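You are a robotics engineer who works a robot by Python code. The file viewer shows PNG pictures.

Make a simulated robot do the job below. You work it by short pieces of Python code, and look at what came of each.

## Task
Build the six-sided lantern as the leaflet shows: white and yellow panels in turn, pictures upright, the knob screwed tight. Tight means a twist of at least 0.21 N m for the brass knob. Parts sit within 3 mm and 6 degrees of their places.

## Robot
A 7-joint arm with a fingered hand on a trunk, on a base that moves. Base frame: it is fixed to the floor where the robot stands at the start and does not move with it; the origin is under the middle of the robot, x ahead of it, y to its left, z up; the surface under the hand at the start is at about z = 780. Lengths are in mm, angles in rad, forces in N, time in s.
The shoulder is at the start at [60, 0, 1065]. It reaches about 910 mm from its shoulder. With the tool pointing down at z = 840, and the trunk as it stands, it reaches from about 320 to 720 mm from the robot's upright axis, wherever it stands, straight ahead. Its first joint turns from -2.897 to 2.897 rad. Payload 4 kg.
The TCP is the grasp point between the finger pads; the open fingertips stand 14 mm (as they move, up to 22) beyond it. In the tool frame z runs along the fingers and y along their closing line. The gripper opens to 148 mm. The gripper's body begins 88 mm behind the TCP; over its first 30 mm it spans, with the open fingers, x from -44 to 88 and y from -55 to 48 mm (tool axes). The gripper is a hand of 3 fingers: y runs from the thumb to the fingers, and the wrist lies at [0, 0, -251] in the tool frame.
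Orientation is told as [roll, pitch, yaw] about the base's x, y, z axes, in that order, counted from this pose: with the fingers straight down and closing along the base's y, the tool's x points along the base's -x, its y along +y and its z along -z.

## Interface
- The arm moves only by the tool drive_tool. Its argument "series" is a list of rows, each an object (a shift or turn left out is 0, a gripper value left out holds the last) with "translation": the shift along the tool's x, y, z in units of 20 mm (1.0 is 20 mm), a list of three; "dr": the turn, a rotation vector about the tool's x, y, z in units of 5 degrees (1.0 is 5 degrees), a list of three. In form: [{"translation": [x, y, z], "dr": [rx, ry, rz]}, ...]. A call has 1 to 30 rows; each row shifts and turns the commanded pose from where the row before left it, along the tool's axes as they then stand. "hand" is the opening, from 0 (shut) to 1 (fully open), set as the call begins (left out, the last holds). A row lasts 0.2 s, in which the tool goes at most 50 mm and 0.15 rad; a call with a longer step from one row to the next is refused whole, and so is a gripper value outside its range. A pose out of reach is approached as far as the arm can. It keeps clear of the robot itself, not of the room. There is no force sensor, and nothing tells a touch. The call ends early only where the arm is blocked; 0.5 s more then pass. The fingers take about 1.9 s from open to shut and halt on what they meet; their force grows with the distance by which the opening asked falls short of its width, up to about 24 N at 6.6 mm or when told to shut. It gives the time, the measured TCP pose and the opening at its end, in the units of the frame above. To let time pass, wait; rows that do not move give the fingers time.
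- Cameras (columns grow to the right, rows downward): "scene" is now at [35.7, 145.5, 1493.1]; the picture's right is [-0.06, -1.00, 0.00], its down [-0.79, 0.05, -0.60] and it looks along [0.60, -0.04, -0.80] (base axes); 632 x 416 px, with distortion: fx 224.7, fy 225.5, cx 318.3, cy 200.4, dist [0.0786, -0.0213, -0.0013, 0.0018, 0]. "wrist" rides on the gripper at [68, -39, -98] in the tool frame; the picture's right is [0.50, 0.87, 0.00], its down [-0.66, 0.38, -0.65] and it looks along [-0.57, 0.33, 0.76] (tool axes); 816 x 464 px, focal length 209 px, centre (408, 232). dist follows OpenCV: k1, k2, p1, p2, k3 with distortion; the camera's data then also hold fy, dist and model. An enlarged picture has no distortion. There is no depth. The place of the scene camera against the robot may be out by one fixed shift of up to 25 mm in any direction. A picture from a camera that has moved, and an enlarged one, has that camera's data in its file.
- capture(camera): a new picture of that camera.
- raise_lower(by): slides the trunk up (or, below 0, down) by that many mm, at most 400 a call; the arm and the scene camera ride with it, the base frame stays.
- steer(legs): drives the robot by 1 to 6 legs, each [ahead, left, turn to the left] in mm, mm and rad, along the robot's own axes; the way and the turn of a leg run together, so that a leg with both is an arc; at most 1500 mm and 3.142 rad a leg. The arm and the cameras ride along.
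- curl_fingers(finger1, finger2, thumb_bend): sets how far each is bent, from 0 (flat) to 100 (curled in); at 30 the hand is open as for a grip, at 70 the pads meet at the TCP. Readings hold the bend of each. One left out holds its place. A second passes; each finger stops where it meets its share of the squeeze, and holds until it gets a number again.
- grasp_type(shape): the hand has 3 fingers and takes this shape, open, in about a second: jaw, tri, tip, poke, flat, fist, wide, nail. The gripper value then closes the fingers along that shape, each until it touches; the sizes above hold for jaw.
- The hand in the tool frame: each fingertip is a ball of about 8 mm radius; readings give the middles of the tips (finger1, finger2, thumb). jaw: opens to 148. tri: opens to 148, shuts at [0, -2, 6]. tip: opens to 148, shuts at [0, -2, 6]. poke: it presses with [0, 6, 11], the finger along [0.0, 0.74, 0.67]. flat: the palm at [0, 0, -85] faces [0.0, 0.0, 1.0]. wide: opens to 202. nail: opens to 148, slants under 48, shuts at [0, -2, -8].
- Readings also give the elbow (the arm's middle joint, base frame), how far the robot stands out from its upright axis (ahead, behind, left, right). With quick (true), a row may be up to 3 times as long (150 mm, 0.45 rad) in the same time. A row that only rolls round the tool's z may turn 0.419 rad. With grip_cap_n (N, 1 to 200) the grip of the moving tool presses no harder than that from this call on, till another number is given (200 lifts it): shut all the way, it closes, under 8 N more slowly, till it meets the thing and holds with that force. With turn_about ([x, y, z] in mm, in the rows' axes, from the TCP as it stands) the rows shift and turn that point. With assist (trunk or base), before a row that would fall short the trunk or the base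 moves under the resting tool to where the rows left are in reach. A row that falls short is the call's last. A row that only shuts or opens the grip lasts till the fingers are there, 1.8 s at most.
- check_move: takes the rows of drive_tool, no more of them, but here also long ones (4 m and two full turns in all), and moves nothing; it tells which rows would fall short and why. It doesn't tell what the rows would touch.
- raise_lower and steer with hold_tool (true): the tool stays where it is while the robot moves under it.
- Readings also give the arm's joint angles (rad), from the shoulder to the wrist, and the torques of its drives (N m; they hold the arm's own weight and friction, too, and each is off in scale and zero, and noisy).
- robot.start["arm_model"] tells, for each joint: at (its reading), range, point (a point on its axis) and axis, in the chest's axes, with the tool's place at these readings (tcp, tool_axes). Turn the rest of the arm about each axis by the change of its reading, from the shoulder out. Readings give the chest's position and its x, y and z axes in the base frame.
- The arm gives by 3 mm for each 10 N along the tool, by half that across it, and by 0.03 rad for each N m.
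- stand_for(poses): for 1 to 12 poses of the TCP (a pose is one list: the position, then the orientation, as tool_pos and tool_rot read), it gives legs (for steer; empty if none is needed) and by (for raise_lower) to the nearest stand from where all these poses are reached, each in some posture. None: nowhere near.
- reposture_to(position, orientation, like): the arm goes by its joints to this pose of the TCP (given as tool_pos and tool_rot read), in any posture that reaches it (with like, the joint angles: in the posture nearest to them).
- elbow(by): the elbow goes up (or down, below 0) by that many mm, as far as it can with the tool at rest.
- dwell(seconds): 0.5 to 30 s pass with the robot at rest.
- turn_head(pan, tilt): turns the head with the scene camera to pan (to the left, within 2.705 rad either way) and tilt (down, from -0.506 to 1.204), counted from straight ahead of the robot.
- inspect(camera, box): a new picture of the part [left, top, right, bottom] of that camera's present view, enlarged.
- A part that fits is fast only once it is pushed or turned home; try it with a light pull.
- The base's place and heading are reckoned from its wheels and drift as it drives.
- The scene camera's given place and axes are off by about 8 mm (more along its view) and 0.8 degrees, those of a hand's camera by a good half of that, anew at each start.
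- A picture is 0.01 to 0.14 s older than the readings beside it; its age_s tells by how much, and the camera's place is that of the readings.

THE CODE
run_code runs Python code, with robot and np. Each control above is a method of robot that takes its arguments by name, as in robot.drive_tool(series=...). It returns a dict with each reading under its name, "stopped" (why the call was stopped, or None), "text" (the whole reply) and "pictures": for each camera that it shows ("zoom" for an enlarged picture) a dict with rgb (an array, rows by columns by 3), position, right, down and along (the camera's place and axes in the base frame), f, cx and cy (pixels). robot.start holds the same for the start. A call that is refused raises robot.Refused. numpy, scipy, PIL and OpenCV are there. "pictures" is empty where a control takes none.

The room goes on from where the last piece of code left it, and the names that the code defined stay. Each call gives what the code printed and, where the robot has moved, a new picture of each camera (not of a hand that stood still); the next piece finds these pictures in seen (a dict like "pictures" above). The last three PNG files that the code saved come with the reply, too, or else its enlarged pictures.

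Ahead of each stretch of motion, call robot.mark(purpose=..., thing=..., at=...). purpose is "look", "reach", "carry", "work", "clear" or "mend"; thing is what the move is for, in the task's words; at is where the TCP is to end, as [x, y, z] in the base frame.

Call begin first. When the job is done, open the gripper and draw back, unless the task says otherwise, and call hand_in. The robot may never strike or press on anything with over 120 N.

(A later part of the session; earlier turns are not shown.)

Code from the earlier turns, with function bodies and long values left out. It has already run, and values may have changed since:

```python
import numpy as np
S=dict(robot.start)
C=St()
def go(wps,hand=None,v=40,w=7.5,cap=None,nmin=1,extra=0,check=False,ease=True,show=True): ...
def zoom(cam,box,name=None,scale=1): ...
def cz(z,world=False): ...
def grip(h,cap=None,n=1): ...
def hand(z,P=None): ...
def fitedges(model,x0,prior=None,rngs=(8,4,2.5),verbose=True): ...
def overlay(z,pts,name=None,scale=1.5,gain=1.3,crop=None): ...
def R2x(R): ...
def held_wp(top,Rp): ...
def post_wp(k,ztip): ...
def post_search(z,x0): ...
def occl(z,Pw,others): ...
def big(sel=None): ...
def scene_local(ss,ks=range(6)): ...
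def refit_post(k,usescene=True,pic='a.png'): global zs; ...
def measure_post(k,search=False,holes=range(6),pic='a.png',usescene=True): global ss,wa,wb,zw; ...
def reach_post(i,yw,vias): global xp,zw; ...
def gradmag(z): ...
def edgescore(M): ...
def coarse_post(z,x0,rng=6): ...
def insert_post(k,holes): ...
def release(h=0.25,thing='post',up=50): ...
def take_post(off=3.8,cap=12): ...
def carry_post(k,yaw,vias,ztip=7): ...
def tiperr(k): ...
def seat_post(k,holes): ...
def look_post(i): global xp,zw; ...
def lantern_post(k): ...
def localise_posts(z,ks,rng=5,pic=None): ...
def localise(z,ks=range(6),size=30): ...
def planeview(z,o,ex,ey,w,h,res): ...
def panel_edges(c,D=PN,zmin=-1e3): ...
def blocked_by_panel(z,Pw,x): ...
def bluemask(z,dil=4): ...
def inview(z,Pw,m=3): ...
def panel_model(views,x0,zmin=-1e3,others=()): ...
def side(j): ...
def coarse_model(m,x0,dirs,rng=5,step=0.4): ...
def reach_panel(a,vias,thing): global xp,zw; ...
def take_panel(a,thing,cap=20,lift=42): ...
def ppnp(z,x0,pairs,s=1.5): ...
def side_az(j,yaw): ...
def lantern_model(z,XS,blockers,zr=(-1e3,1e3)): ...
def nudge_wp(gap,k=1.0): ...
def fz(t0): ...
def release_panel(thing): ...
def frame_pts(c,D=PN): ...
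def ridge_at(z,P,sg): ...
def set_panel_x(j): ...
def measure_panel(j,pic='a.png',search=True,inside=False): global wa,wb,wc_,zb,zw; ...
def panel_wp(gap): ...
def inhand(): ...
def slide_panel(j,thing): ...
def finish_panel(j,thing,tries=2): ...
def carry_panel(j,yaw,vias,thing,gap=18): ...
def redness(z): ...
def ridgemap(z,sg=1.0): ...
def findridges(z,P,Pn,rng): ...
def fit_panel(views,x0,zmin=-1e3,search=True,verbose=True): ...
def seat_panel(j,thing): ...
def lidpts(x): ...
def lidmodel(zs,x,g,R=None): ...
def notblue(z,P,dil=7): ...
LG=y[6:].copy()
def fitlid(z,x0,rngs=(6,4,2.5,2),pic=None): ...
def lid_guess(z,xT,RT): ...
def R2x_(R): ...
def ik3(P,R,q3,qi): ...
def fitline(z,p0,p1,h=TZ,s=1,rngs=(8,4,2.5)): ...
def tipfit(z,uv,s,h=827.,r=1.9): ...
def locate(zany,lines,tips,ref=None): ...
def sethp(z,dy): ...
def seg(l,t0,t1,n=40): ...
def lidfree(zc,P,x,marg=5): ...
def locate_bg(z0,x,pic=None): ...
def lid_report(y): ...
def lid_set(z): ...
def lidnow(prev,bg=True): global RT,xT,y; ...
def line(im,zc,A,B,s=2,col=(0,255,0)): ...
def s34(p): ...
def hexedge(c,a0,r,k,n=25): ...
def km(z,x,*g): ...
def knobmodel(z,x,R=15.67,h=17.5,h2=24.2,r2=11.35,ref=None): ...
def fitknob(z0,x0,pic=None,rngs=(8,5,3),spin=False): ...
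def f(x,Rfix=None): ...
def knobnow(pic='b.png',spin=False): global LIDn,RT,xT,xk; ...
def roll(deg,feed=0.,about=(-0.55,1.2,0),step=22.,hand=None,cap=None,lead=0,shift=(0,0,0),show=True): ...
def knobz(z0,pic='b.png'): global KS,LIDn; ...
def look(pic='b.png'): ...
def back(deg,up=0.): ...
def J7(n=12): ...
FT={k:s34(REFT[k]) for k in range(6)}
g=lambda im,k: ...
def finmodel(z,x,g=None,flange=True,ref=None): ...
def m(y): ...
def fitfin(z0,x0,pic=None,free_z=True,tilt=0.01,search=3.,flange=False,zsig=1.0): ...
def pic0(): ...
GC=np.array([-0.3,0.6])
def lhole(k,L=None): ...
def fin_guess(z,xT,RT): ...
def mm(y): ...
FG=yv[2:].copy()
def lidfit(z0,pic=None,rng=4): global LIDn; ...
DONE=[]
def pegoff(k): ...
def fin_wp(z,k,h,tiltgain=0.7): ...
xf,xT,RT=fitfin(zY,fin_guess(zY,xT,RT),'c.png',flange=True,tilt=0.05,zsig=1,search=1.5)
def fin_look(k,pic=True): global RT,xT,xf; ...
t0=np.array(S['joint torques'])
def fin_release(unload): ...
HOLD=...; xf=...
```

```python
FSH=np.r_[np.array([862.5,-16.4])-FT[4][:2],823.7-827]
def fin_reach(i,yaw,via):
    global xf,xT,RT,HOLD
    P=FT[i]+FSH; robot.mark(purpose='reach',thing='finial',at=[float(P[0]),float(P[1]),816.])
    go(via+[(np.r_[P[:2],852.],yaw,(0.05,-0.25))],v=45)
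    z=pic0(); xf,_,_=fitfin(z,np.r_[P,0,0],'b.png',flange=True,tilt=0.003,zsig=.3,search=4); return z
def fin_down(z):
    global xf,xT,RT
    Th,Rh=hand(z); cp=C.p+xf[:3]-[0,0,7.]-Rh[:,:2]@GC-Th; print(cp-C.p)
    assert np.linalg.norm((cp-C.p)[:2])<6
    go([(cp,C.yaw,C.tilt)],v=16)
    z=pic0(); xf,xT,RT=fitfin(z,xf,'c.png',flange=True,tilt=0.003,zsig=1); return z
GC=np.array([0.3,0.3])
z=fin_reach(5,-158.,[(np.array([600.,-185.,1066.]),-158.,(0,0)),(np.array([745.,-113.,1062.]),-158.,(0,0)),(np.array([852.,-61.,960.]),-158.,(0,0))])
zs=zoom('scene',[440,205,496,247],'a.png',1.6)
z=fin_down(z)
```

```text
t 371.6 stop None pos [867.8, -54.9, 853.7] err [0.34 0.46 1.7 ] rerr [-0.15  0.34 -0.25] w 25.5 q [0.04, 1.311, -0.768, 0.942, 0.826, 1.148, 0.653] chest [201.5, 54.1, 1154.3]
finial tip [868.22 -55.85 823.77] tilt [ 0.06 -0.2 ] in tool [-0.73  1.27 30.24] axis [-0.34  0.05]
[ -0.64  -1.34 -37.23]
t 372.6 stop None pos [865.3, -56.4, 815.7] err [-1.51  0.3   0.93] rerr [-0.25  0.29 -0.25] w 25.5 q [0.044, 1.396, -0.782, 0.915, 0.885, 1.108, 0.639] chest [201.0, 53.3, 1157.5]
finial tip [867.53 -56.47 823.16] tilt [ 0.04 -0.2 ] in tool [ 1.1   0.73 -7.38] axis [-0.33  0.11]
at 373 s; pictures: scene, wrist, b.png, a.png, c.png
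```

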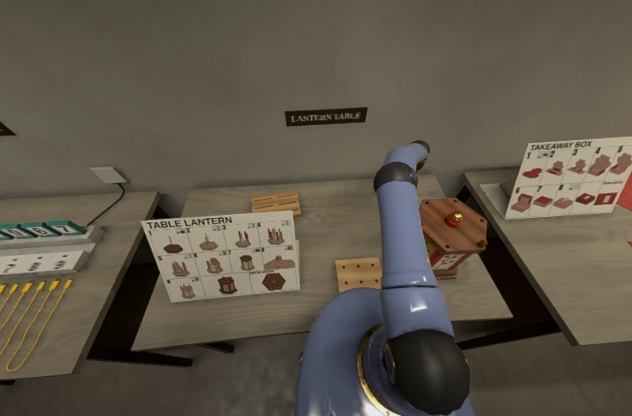

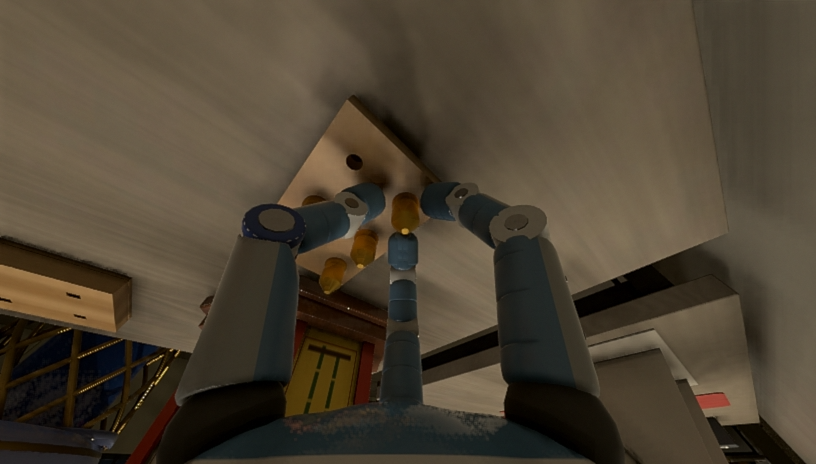

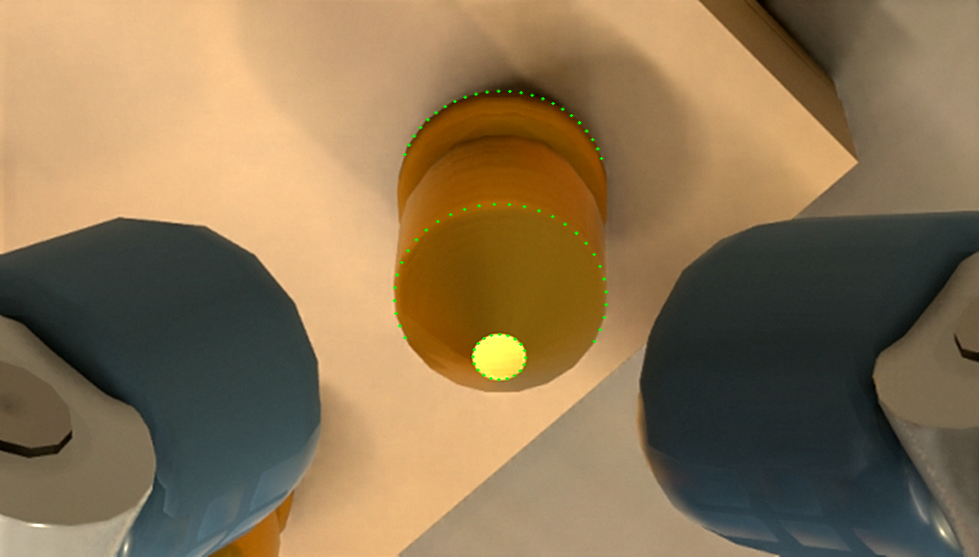

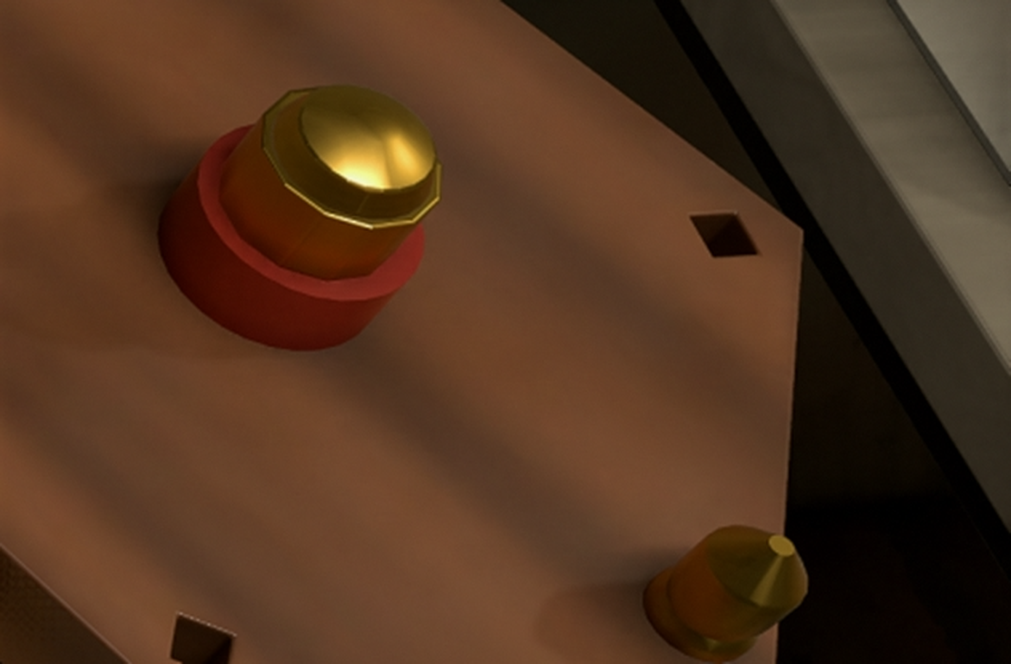

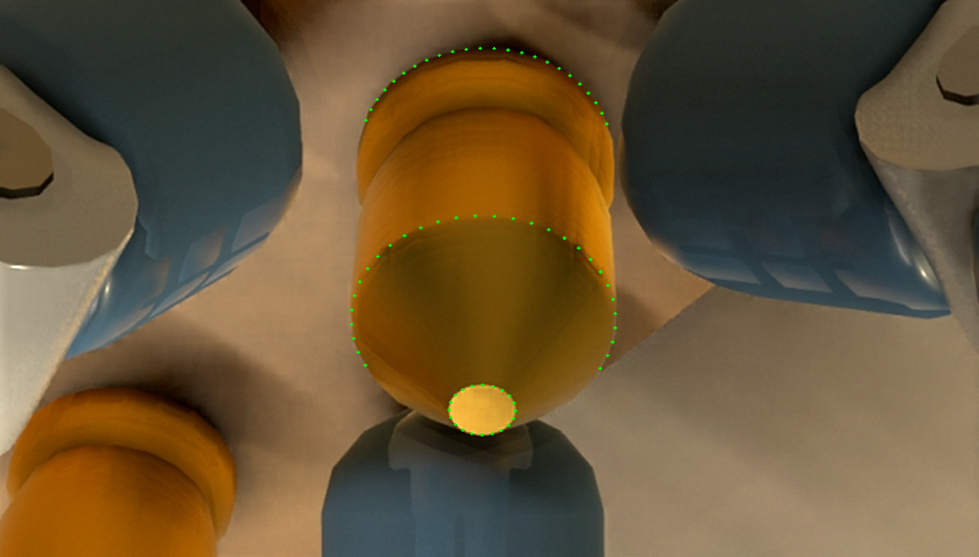

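```python
def fin_take(k,via,yaw=None):
    global xf,xT,RT,HOLD
    grip(0.0,10); z=pic0(); xf,xT,RT=fitfin(z,xf,None,flange=True,tilt=0.02,zsig=1,search=1.5); HOLD=True
    assert 11<S['gripper_width']<17
    H=lhole(k); robot.mark(purpose='carry',thing='finial',at=[float(H[0]),float(H[1]),1009.])
    yaw=C.yaw if yaw is None else yaw; y0=C.yaw
    wp=(np.r_[H[:2]+[-0.3,-0.5],989.8+26.5+19-7.2],yaw,np.array([0.2,-0.2]))
    go([(C.p+[0,0,17],C.yaw,C.tilt)],v=9,show=False)
    n=len(via)+1
    go([(C.p+[0,0,30],y0,C.tilt)]+[(np.array(p,float),y0+(yaw-y0)*(i+1)/n,wp[2]) for i,p in enumerate(via)]+[wp],v=45)
    z=pic0(); xf,xT,RT=fitfin(z,fin_guess(z,xT,RT),'c.png',flange=True,tilt=0.05,zsig=1,search=1.5); lidfit(z,'a.png'); d=pegoff(k); return z,d
LIDn=np.r_[637.8,-143.8,989.8,0,0,np.radians(39.15)]
zY,d=fin_take(4,[(855,-68,985),(770,-150,1052),(680,-215,1048)])
```

```text
t 373.7 stop None pos [865.3, -56.3, 815.7] err [-1.51  0.4   0.93] rerr [-0.23  0.24 -0.25] w 13.2 q [0.044, 1.395, -0.782, 0.918, 0.885, 1.107, 0.639] chest [201.0, 53.4, 1157.5]
[[13.4, 7.5, 4.6], [-10.4, 6.9, 6.0], [0.8, -14.0, 4.7]] [66.0, 67.0, 67.0]
finial tip [867.45 -55.97 823.3 ] tilt [-0.56 -0.79] in tool [ 1.19  0.34 -7.55] axis [-0.61 -0.66]
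t 377.4 stop None pos [649.5, -233.8, 1028.5] err [-2.31 -0.67  0.4 ] rerr [-0.35 -0.05 -0.02] w 13.3 q [0.154, 0.735, -0.979, 1.635, 0.663, 1.134, 0.049] chest [201.5, 52.6, 1154.1]
finial tip [ 652.13 -233.75 1037.5 ] tilt [-1.54 -0.23] in tool [ 1.68  0.25 -8.22] axis [ 0.51 -1.31]
edge fit: n 114 median 0.11 p85 0.73
lid [ 637.86 -144.08  988.8 ] [-0.    0.17 39.24]
peg end off hole [-0.04 -1.77] flange over lid 22.2
at 377 s; pictures: scene, wrist, c.png, a.png
```

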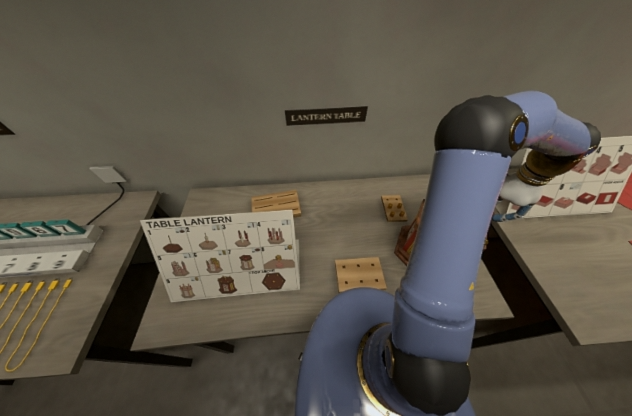

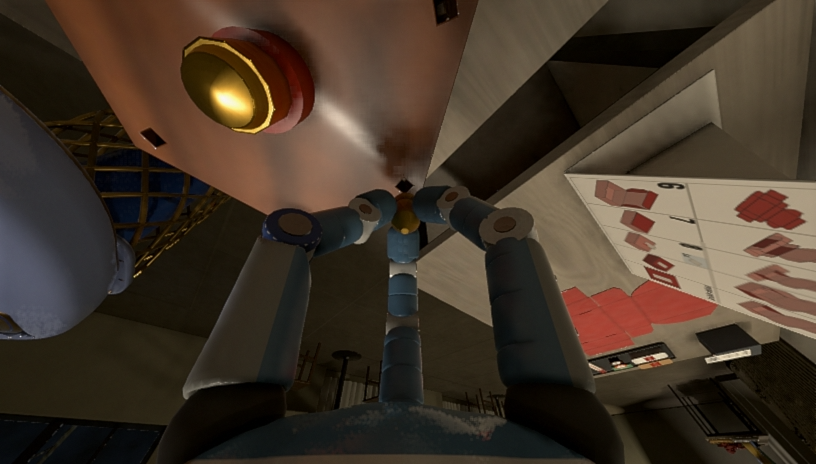

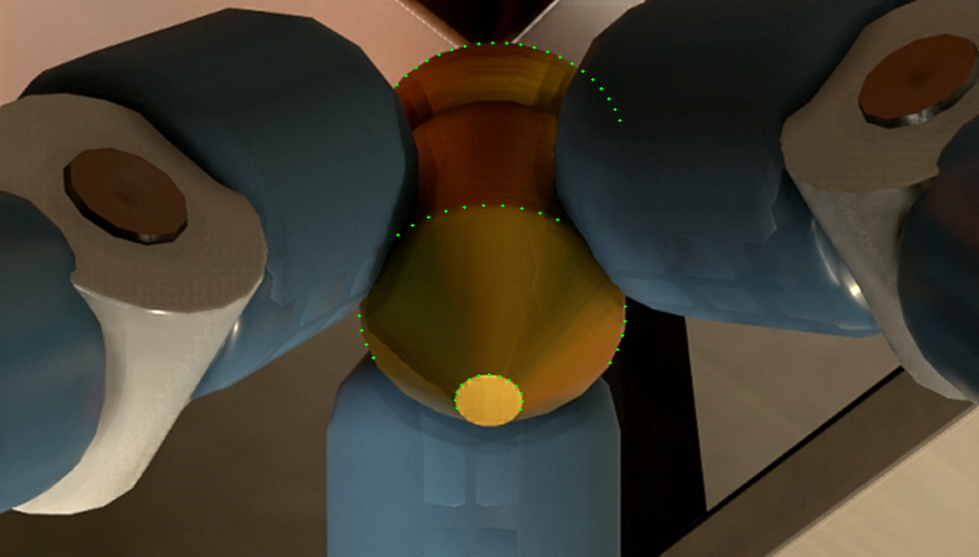

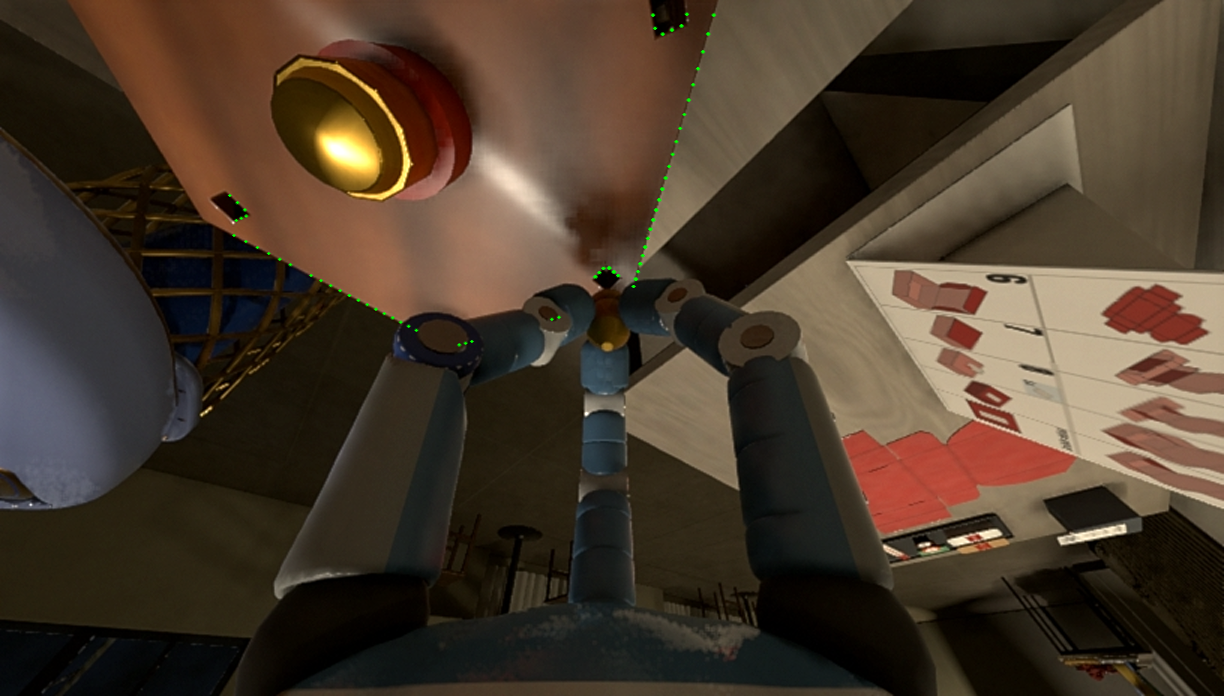

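```python
def lidfit(z0,pic=None,rng=4):
    global LIDn
    Z=[cz(zoom('wrist',b)) for b in([30,0,400,210],[410,0,780,210],[230,0,590,205],[230,120,590,325])]
    P=lidmodel([(Z[0],slice(None))],LIDn,LG)[0][1]; mk=[]
    for zc in Z:
        m_=notblue(zc,P); m_[-64:]=False
        for c,r,h in [(LIDn[:3],21,43)]+[(lhole(k),10.5,28) for k in DONE]+([(xf[:3]-[0,0,35],10,35)] if HOLD else []):
            o=zc['position']
            for hh in np.linspace(0,h,6): m_&=np.linalg.norm((o+(P-o)*((c[2]+hh-o[2])/(P[:,2]-o[2]))[:,None]-c)[:,:2],axis=1)>r
        mk.append(m_)
    zs_=[(zc,m_) for zc,m_ in zip(Z,mk) if m_.sum()>0]; g=np.arange(-rng,rng+.1,.75)
    sc=np.array([[edgescore(lidmodel(zs_,LIDn+[a,b,0,0,0,0],LG)) for b in g] for a in g]); i,j=np.unravel_index(sc.argmax(),sc.shape)
    x0=LIDn+[g[i],g[j],0,0,0,0]; L=fitedges(lambda y:lidmodel(zs_,y,LG),x0,prior=lambda y:np.r_[y[3:5]/0.002,(y[2]-989.8)/1.],rngs=(7,4,2.5,2))
    if pic: overlay(cz(z0),[e[1] for e in lidmodel(zs_,L,LG)],pic,1.2,1.3)
    print('lid',L[:3],np.degrees(L[3:])); LIDn=L; return L
def fin_set(k,z):
    global HOLD
    go([fin_wp(z,k,10.5)],v=6,nmin=2,show=False); t0=np.array(S['joint torques']); z,d=fin_look(k)
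    if np.linalg.norm(d[:2])>0.9:
        go([(C.p-np.r_[d[:2],0.5],C.yaw,C.tilt)],v=1.5,nmin=2,show=False); z,d=fin_look(k)
        if np.linalg.norm(d[:2])>1.0: return z,False
    h=xf[2]-FG[4]-lhole(k)[2]
    go([(C.p-np.r_[d[:2]*.6,h-3.2],C.yaw,C.tilt)],v=3,nmin=2,show=False); f=fz(t0); print('fz',f); z,d=fin_look(k)
    h=xf[2]-FG[4]-lhole(k)[2]
    if h>5.2 or f>5: return z,False
    robot.mark(purpose='work',thing='finial',at=[float(C.p[0]),float(C.p[1]),1009.])
    go([(C.p+[0,0,-(h-1)-3.5],C.yaw,C.tilt)],v=2.5,nmin=2,show=False); f=fz(t0); print('fz',f); z,d=fin_look(k)
    return z,(xf[2]-FG[4]-lhole(k)[2]<2.5)
lidfit(zY); pegoff(4)
zY,ok=fin_set(4,zY); print(ok)
```

```text
edge fit: n 138 median 0.15 p85 0.67
lid [ 637.77 -144.16  988.72] [-0.05  0.13 39.28]
peg end off hole [ 0.  -1.7] flange over lid 22.2
finial tip [ 652.25 -231.85 1025.67] tilt [ 0.4 -0.9] in tool [ 1.15  0.23 -7.97] axis [-0.6  -0.78]
edge fit: n 112 median 0.08 p85 0.45
lid [ 638.14 -143.24  989.81] [-0.01 -0.07 39.21]
peg end off hole [0.24 0.44] flange over lid 9.3
fz -1.0227522455706928
finial tip [ 652.21 -232.19 1020.1 ] tilt [ 0.39 -0.62] in tool [ 1.12  0.3  -7.85] axis [-0.35 -0.7 ]
edge fit: n 104 median 0.12 p85 0.42
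lid [ 637.86 -143.66  990.14] [-0.04 -0.15 39.2 ]
peg end off hole [0.32 0.51] flange over lid 3.4
fz 6.1464381998362665
finial tip [ 651.78 -232.14 1017.88] tilt [-1.25  1.51] in tool [ 0.77  0.36 -8.52] axis [ 2.19 -1.32]
edge fit: n 103 median 0.14 p85 0.38
lid [ 637.4  -143.51  990.17] [-0.09 -0.19 39.24]
peg end off hole [-0.95 -0.56] flange over lid 1.0
True
at 380 s; pictures: scene, wrist, c.png
```

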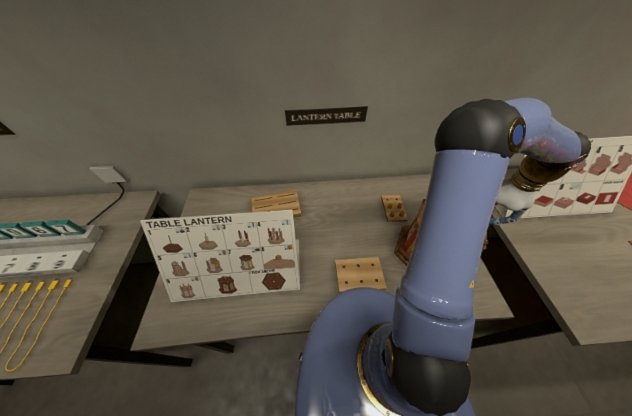

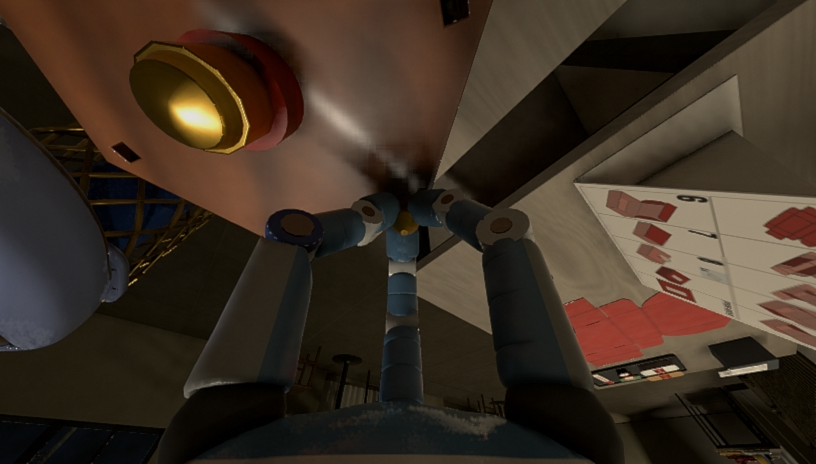

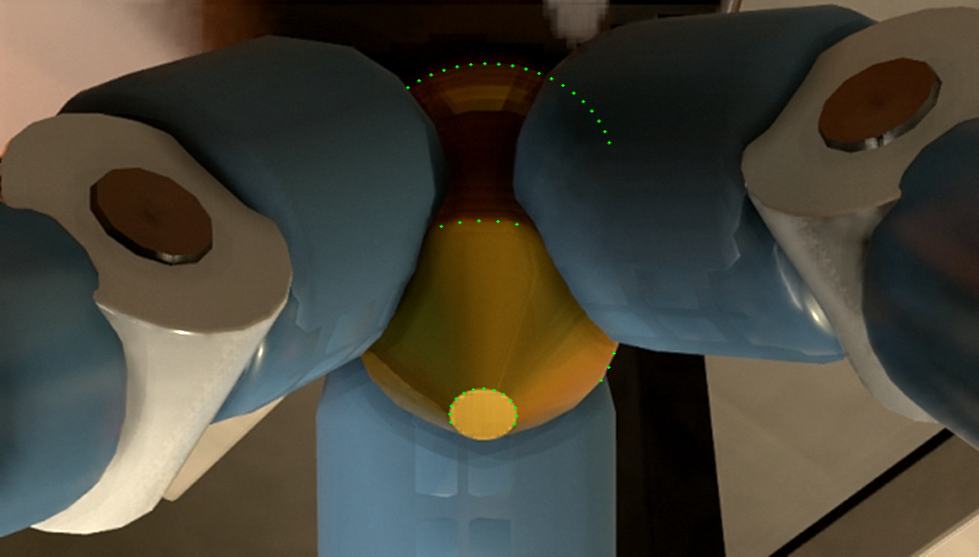

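```python
def fin_leave(k):
    global HOLD,xf
    assert fin_release(4)
    DONE.append(k); HOLD=False
    go([(C.p+[0,0,34],C.yaw,(0,0))],v=20,show=False)
    z=pic0(); lidfit(z); H=lhole(k); xf,_,_=fitfin(z,np.r_[H+[0,0,27.7],0,0],'a.png',flange=True,tilt=0.02,zsig=.5,search=1.5); d=pegoff(k)
    v=cz(z)['position']-xf[:3]; u=v[:2]/np.linalg.norm(v[:2]); print('flange over lid, if centred: %.1f'%(xf[2]-FG[4]-H[2]-(xf[:2]-H[:2])@u*v[2]/np.linalg.norm(v[:2])))
fin_leave(4)
z=fin_reach(2,-158.,[(np.array([745.,-145.,1052.]),-158.,(0,0)),(np.array([814.,-38.,975.]),-158.,(0,0))])
z=fin_down(z)
```

```text
width 23.7
edge fit: n 148 median 0.1 p85 0.46
lid [ 638.13 -143.12  990.14] [-0.03 -0.01 39.15]
finial tip [ 652.68 -231.02 1019.19] tilt [-0.05 -0.11] in tool [ 1.28  1.07 25.38] axis [-0.31 -0.09]
peg end off hole [0.32 0.89] flange over lid 2.5
flange over lid, if centred: 1.1
t 384.7 stop None pos [818.7, -21.5, 855.1] err [-2.73  0.05  3.1 ] rerr [-0.2   0.31 -0.19] w 26.2 q [-0.12, 1.18, -0.777, 1.311, 0.874, 1.0, 0.545] chest [201.6, 52.6, 1154.4]
finial tip [821.42 -22.07 824.95] tilt [-0.03 -0.05] in tool [ 1.08  0.88 29.07] axis [-0.15  0.12]
[  0.91  -0.35 -36.07]
t 385.7 stop None pos [820.4, -20.8, 817.1] err [-1.94  1.1   1.17] rerr [-0.15  0.34 -0.19] w 26.2 q [-0.098, 1.243, -0.74, 1.281, 0.895, 0.955, 0.541] chest [201.6, 52.6, 1154.4]
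finial tip [821.08 -21.32 822.93] tilt [ 0.03 -0.03] in tool [ 0.1   0.57 -5.12] axis [-0.19  0.09]
at 386 s; pictures: scene, wrist, a.png, b.png, c.png
```

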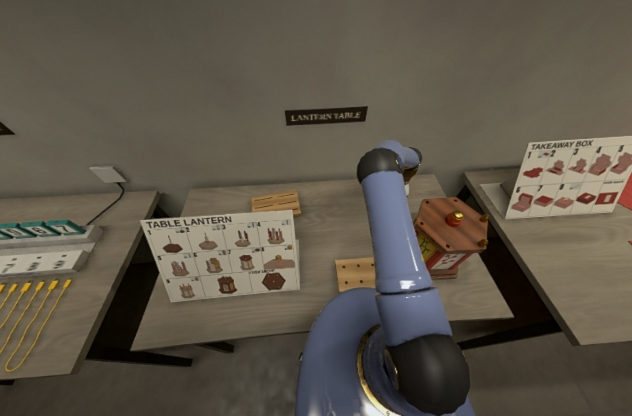

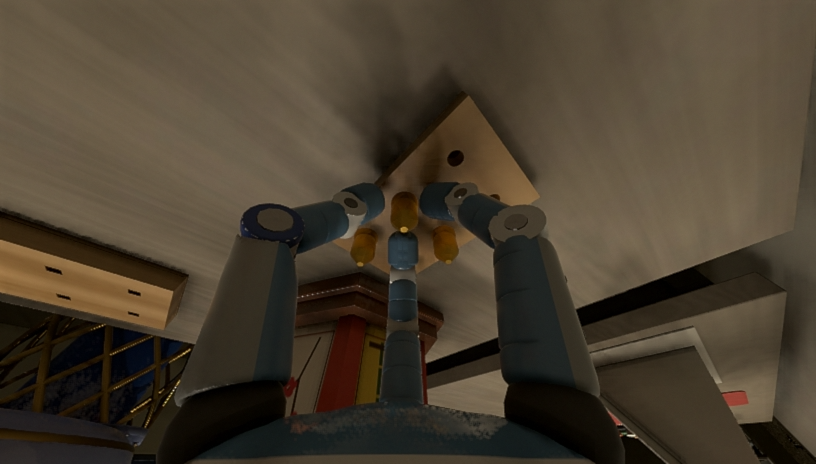

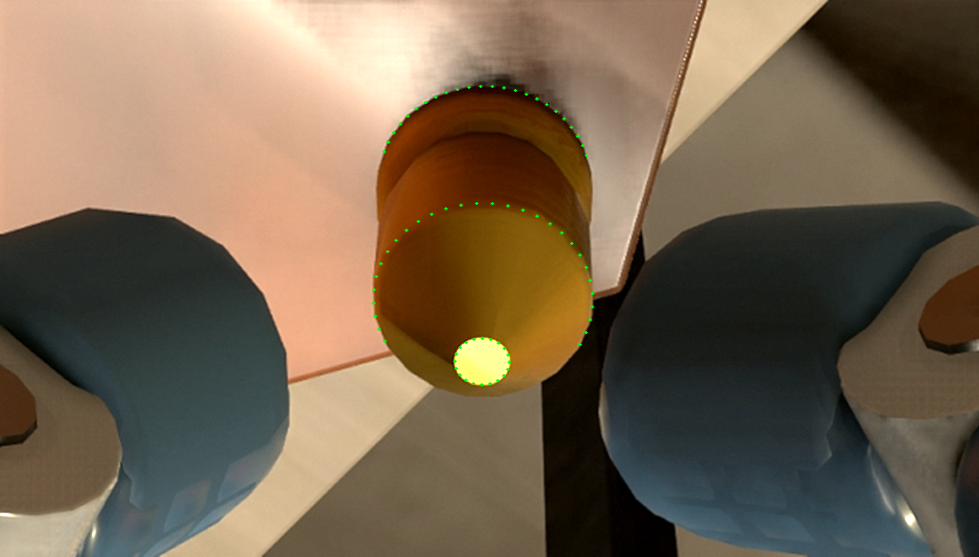

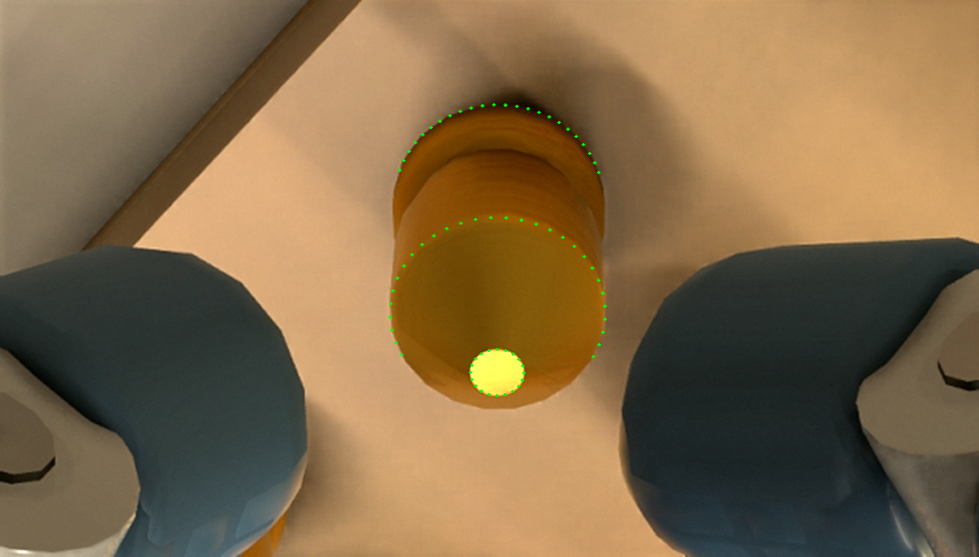

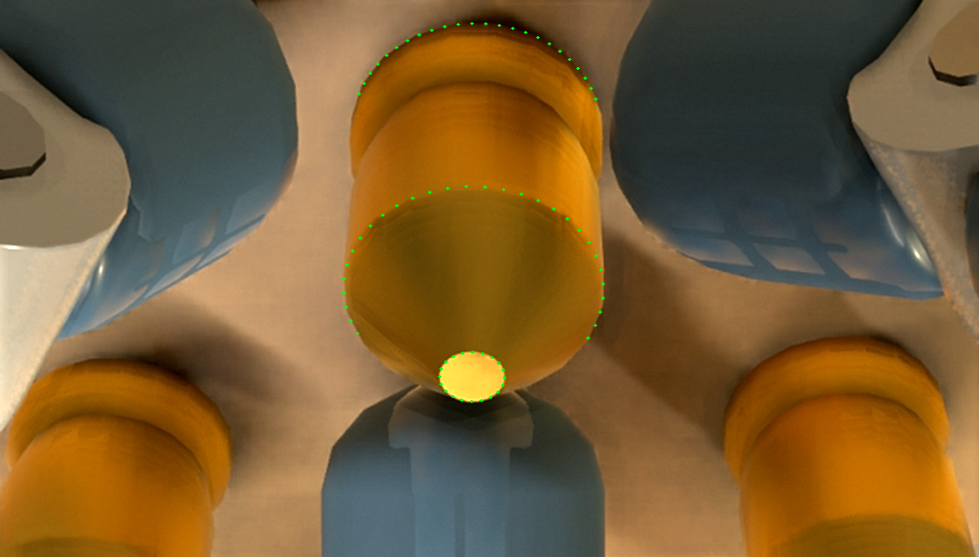

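```python
def fin_take(k,via,yaw=None):
    global xf,xT,RT,HOLD
    dz=-7.0-xT[2]; dxy=C.R[:,:2]@(xT[:2]-GC)
    if abs(dz)>1 or np.linalg.norm(dxy)>1.2: go([(C.p+dxy*.7+[0,0,dz],C.yaw,C.tilt)],hand=0.0,cap=10,v=3,extra=3,ease=False,show=False)
    else: grip(0.0,10)
    z=pic0(); xf,xT,RT=fitfin(z,xf,None,flange=True,tilt=0.02,zsig=1,search=2.5); HOLD=True
    assert 11<S['gripper_width']<17
    H=lhole(k); robot.mark(purpose='carry',thing='finial',at=[float(H[0]),float(H[1]),1009.])
    yaw=C.yaw if yaw is None else yaw; y0=C.yaw
    wp=(np.r_[H[:2]+[-0.3,0.],989.8+26.5+17-7.2],yaw,np.array([0.4,-0.2]))
    go([(C.p+[0,0,17],C.yaw,C.tilt)],v=9,show=False)
    n=len(via)+1
    go([(C.p+[0,0,30],y0,C.tilt)]+[(np.array(p,float),y0+(yaw-y0)*i/(n-1),wp[2]) for i,p in enumerate(via)]+[wp],v=45)
    z=pic0(); xf,xT,RT=fitfin(z,fin_guess(z,xT,RT),'b.png',flange=True,tilt=0.05,zsig=1,search=1.5); lidfit(z,'a.png'); d=pegoff(k); return z,d
zY,d=fin_take(2,[(816,-20,985),(735,-45,1055),(595,-93,1052)])
if np.linalg.norm(d[:2])<4: zY,ok=fin_set(2,zY); print(ok)
```

```text
finial tip [820.94 -21.35 822.79] tilt [0.11 0.86] in tool [ 0.75 -0.01 -7.11] axis [0.69 0.54]
t 390.4 stop None pos [552.7, -110.4, 1026.8] err [-1.05  0.69  0.7 ] rerr [-0.34  0.04 -0.08] w 14.0 q [-0.382, 0.367, -1.237, 2.215, 0.469, 0.857, 0.199] chest [201.6, 52.6, 1154.5]
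finial tip [ 553.   -109.92 1034.08] tilt [ 0.56 -0.9 ] in tool [ 0.39 -0.19 -7.46] axis [-0.84  0.18]
edge fit: n 128 median 0.16 p85 0.57
lid [ 636.57 -143.38  989.56] [-0.15 -0.   39.2 ]
peg end off hole [1.06 1.84] flange over lid 18.1
finial tip [ 552.94 -112.49 1028.4 ] tilt [-0.46 -0.67] in tool [ 0.39 -0.57 -7.67] axis [-0.81 -0.76]
edge fit: n 109 median 0.16 p85 0.49
lid [ 636.52 -144.32  990.62] [-0.06 -0.03 39.16]
peg end off hole [ 0.89 -0.45] flange over lid 11.4
finial tip [ 551.59 -110.87 1027.57] tilt [-0.46 -0.74] in tool [ 0.44 -0.59 -7.74] axis [-0.78 -0.78]
edge fit: n 112 median 0.2 p85 0.46
lid [ 636.25 -143.78  990.08] [-0.03 -0.09 39.15]
peg end off hole [-0.15  0.62] flange over lid 11.1
fz 2.0796758224820846
finial tip [ 552.07 -110.99 1020.26] tilt [-0.98 -3.23] in tool [ 0.11 -0.97 -7.86] axis [-3.03 -2.21]
edge fit: n 102 median 0.15 p85 0.39
lid [ 637.57 -143.82  989.55] [-0.05 -0.01 39.22]
peg end off hole [0.51 0.33] flange over lid 4.2
fz 11.065994222709818
finial tip [ 553.05 -111.29 1017.7 ] tilt [-1.73  1.06] in tool [ 1.36 -0.48 -9.88] axis [ 1.35 -1.18]
edge fit: n 95 median 0.16 p85 0.4
lid [ 637.02 -143.72  989.39] [-0.04 -0.05 39.28]
peg end off hole [-0.44 -0.42] flange over lid 1.9
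True
at 394 s; pictures: scene, wrist, b.png, a.png, c.png
```

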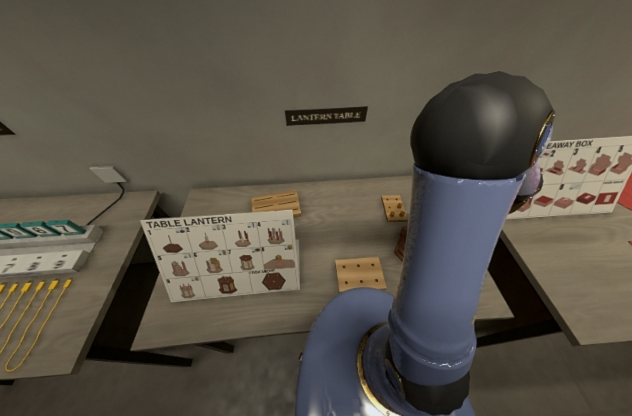

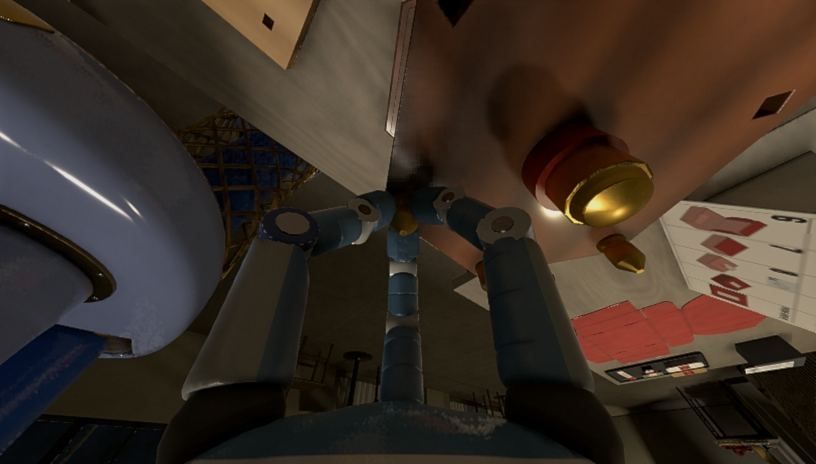

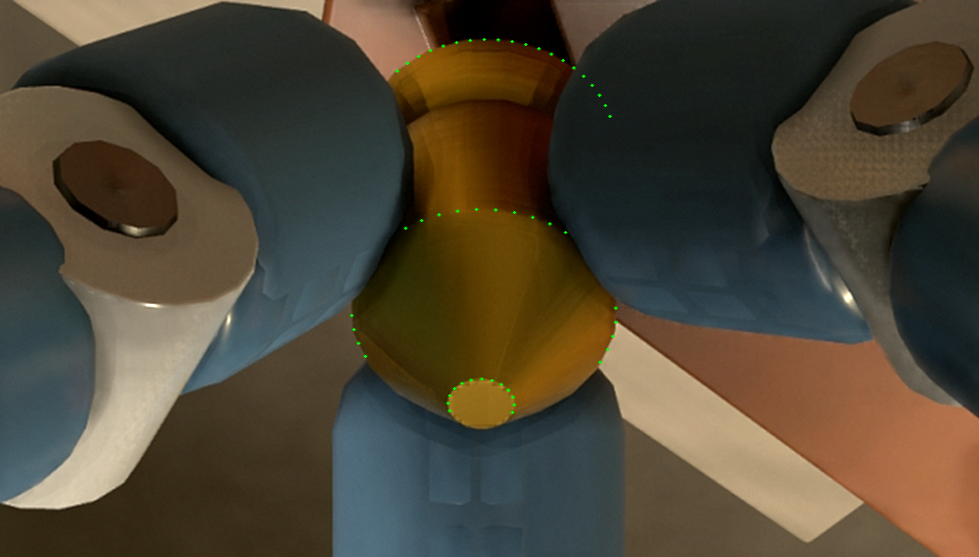

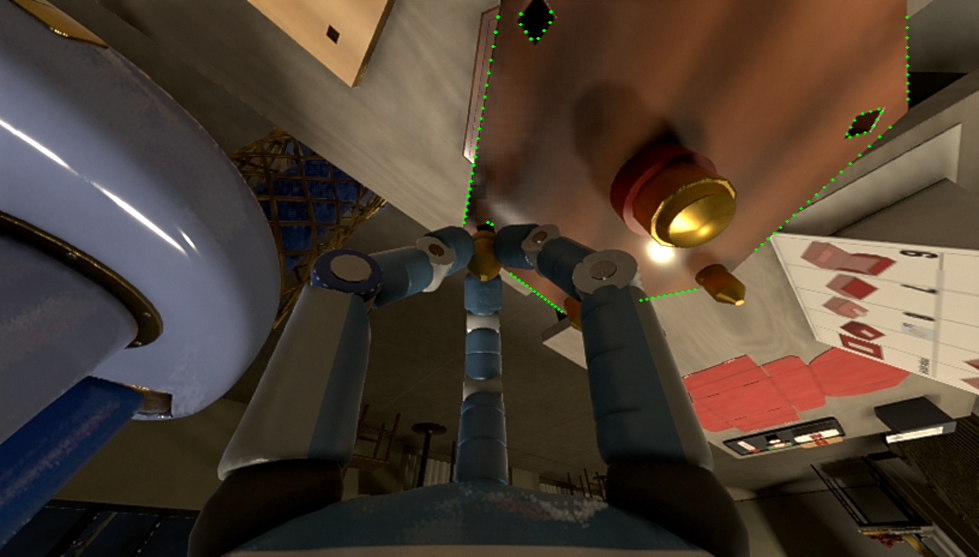

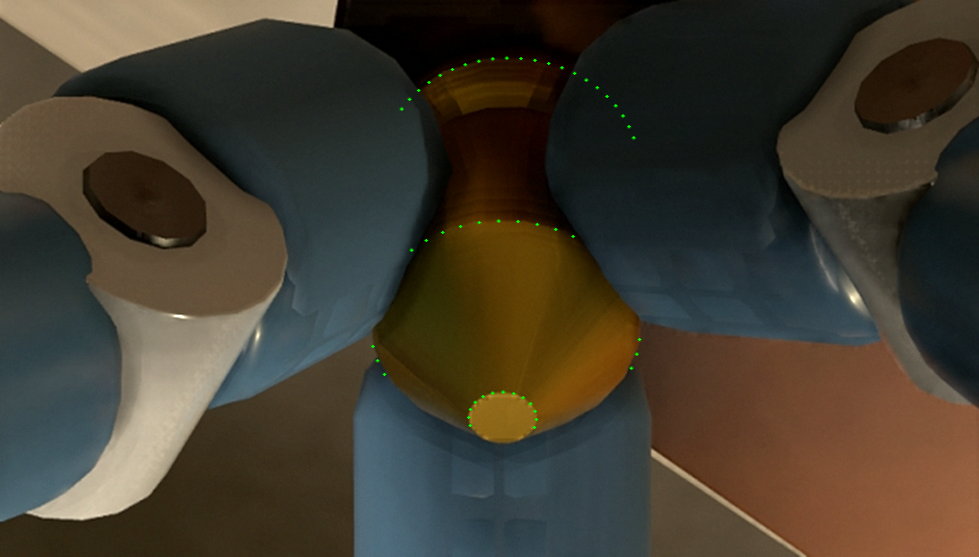

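```python
fin_leave(2)
z=fin_reach(3,-158.,[(np.array([600.,-88.,1058.]),-158.,(0,0)),(np.array([745.,-60.,1052.]),-158.,(0,0)),(np.array([822.,-59.,975.]),-158.,(0,0))])
z=fin_down(z)
```

```text
width 22.8
edge fit: n 131 median 0.19 p85 0.73
lid [ 636.38 -144.36  990.35] [-0.08 -0.04 39.09]
finial tip [ 552.75 -111.49 1018.81] tilt [ 0.18 -0.18] in tool [ 2.13  0.97 25.53] axis [-0.28  0.12]
peg end off hole [0.52 0.86] flange over lid 2.1
flange over lid, if centred: 0.7
t 398.4 stop None pos [823.7, -58.8, 854.0] err [-2.68  1.74  2.  ] rerr [ 0.1   0.19 -0.02] w 25.2 q [-0.04, 1.215, -0.789, 1.243, 0.887, 1.031, 0.496] chest [200.7, 52.9, 1157.8]
finial tip [826.5  -60.84 824.85] tilt [ 0.04 -0.17] in tool [ 0.94  2.41 29.36] axis [-0.07 -0.08]
[  1.43  -1.67 -36.36]
t 399.3 stop None pos [825.6, -63.3, 818.0] err [-2.21 -1.09  2.36] rerr [ 0.1   0.19 -0.02] w 25.2 q [-0.01, 1.285, -0.754, 1.199, 0.904, 0.99, 0.496] chest [200.8, 53.0, 1157.8]
finial tip [826.48 -61.98 823.73] tilt [ 0.14 -0.17] in tool [ 0.51 -0.91 -6.05] axis [-0.13  0.  ]
at 399 s; pictures: scene, wrist, a.png, b.png, c.png
```

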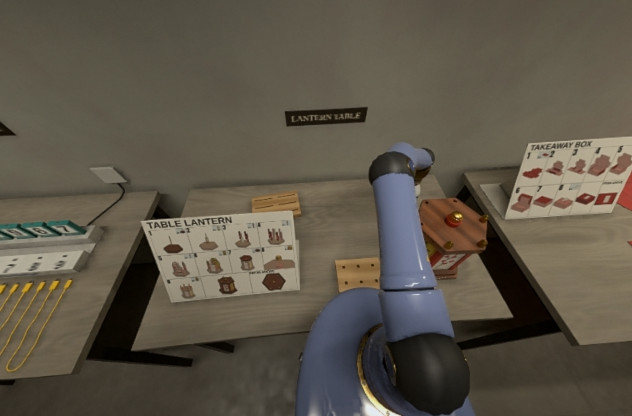

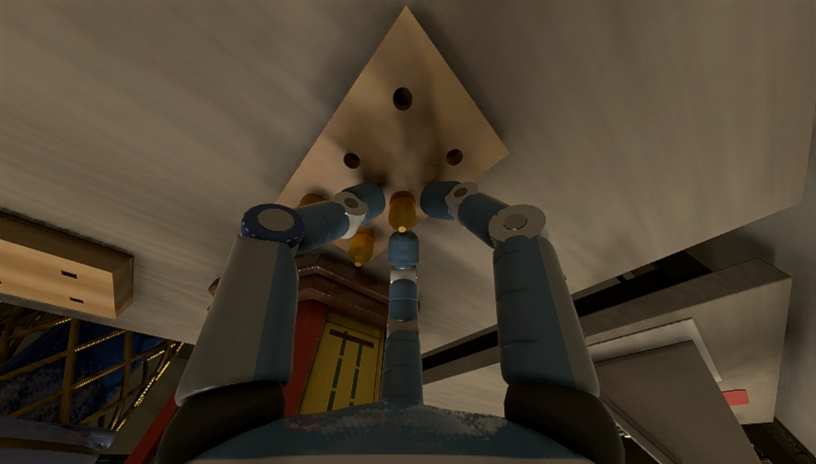

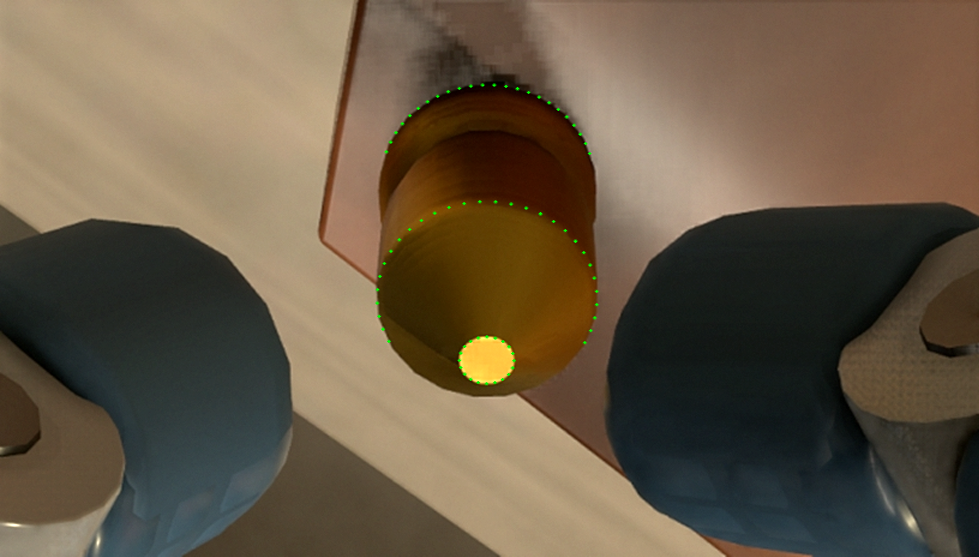

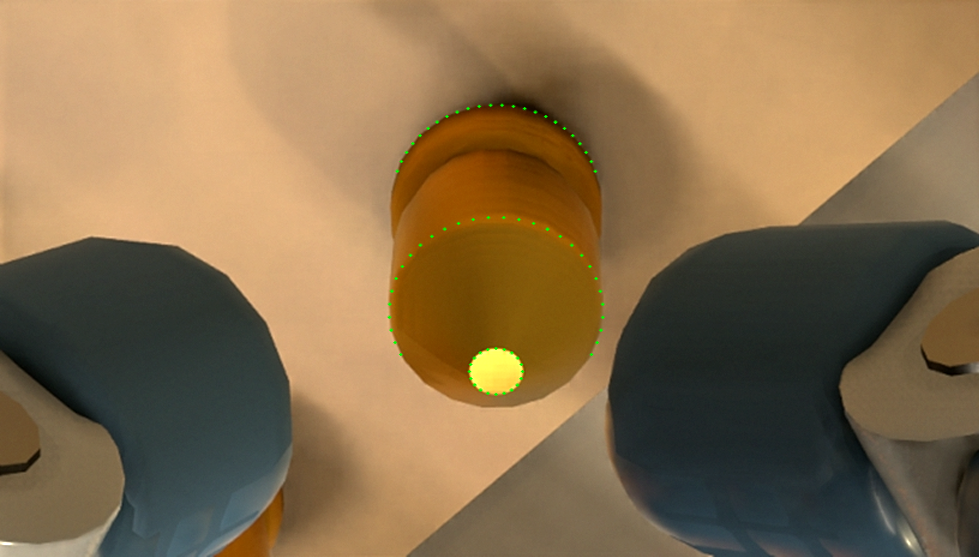

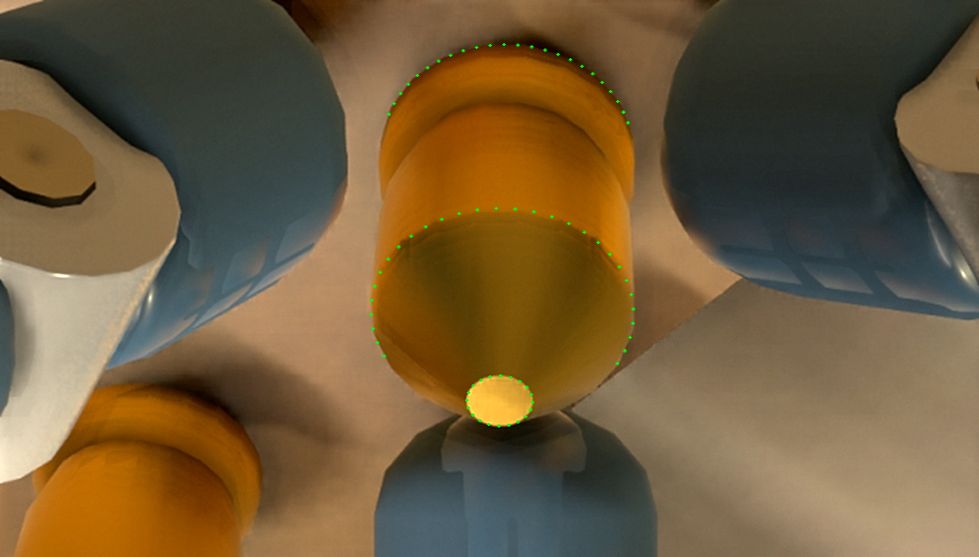

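```python
LIDn=np.r_[637.2,-143.8,989.9,0,0,np.radians(39.15)]
zY,d=fin_take(1,[(822,-58,985),(755,-52,1048),(660,-53,1048)])
if np.linalg.norm(d[:2])<4: zY,ok=fin_set(1,zY); print(ok)
```

```text
finial tip [826.61 -61.16 823.03] tilt [ 0.04 -0.28] in tool [ 0.55 -0.41 -6.68] axis [-0.21 -0.1 ]
t 404.1 stop None pos [620.6, -57.0, 1028.6] err [-1.99 -2.03  2.5 ] rerr [-0.42 -0.06  0.03] w 14.2 q [-0.464, 0.485, -1.152, 2.075, 0.56, 0.934, 0.358] chest [201.2, 52.1, 1154.6]
finial tip [ 621.57  -56.21 1035.34] tilt [ 0.17 -0.16] in tool [ 0.68 -0.28 -6.73] axis [-0.07  0.2 ]
edge fit: n 209 median 0.16 p85 0.43
lid [ 635.98 -143.46  991.02] [ 0.12 -0.06 39.38]
peg end off hole [ 0.35 -1.41] flange over lid 17.6
finial tip [ 621.15  -53.08 1027.21] tilt [ 0.33 -0.12] in tool [ 0.58 -0.23 -6.59] axis [-0.18  0.28]
edge fit: n 176 median 0.16 p85 0.35
lid [ 635.71 -143.1   990.02] [ 0.19 -0.15 39.45]
peg end off hole [0.27 1.46] flange over lid 10.4
finial tip [ 621.68  -53.15 1027.34] tilt [ 0.27 -0.56] in tool [ 0.68 -0.61 -6.73] axis [-0.53  0.09]
edge fit: n 177 median 0.17 p85 0.36
lid [ 637.18 -142.44  990.25] [ 0.19 -0.15 39.45]
peg end off hole [-0.4  0.7] flange over lid 10.3
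fz 1.4269569832805913
finial tip [ 621.25  -53.79 1020.44] tilt [ 0.34 -1.31] in tool [ 0.6  -0.74 -6.74] axis [-1.25 -0.2 ]
edge fit: n 170 median 0.15 p85 0.37
lid [ 636.15 -143.04  989.81] [ 0.27 -0.15 39.43]
peg end off hole [0.62 0.69] flange over lid 3.7
fz 6.104986222582035
finial tip [ 620.53  -53.89 1016.87] tilt [-0.96  0.72] in tool [-0.37 -0.35 -6.89] axis [ 1.12 -0.63]
edge fit: n 161 median 0.18 p85 0.41
lid [ 635.45 -142.7   990.11] [ 0.24 -0.11 39.44]
peg end off hole [-0.58 -0.5 ] flange over lid -0.1
True
at 408 s; pictures: scene, wrist, b.png, a.png, c.png
```

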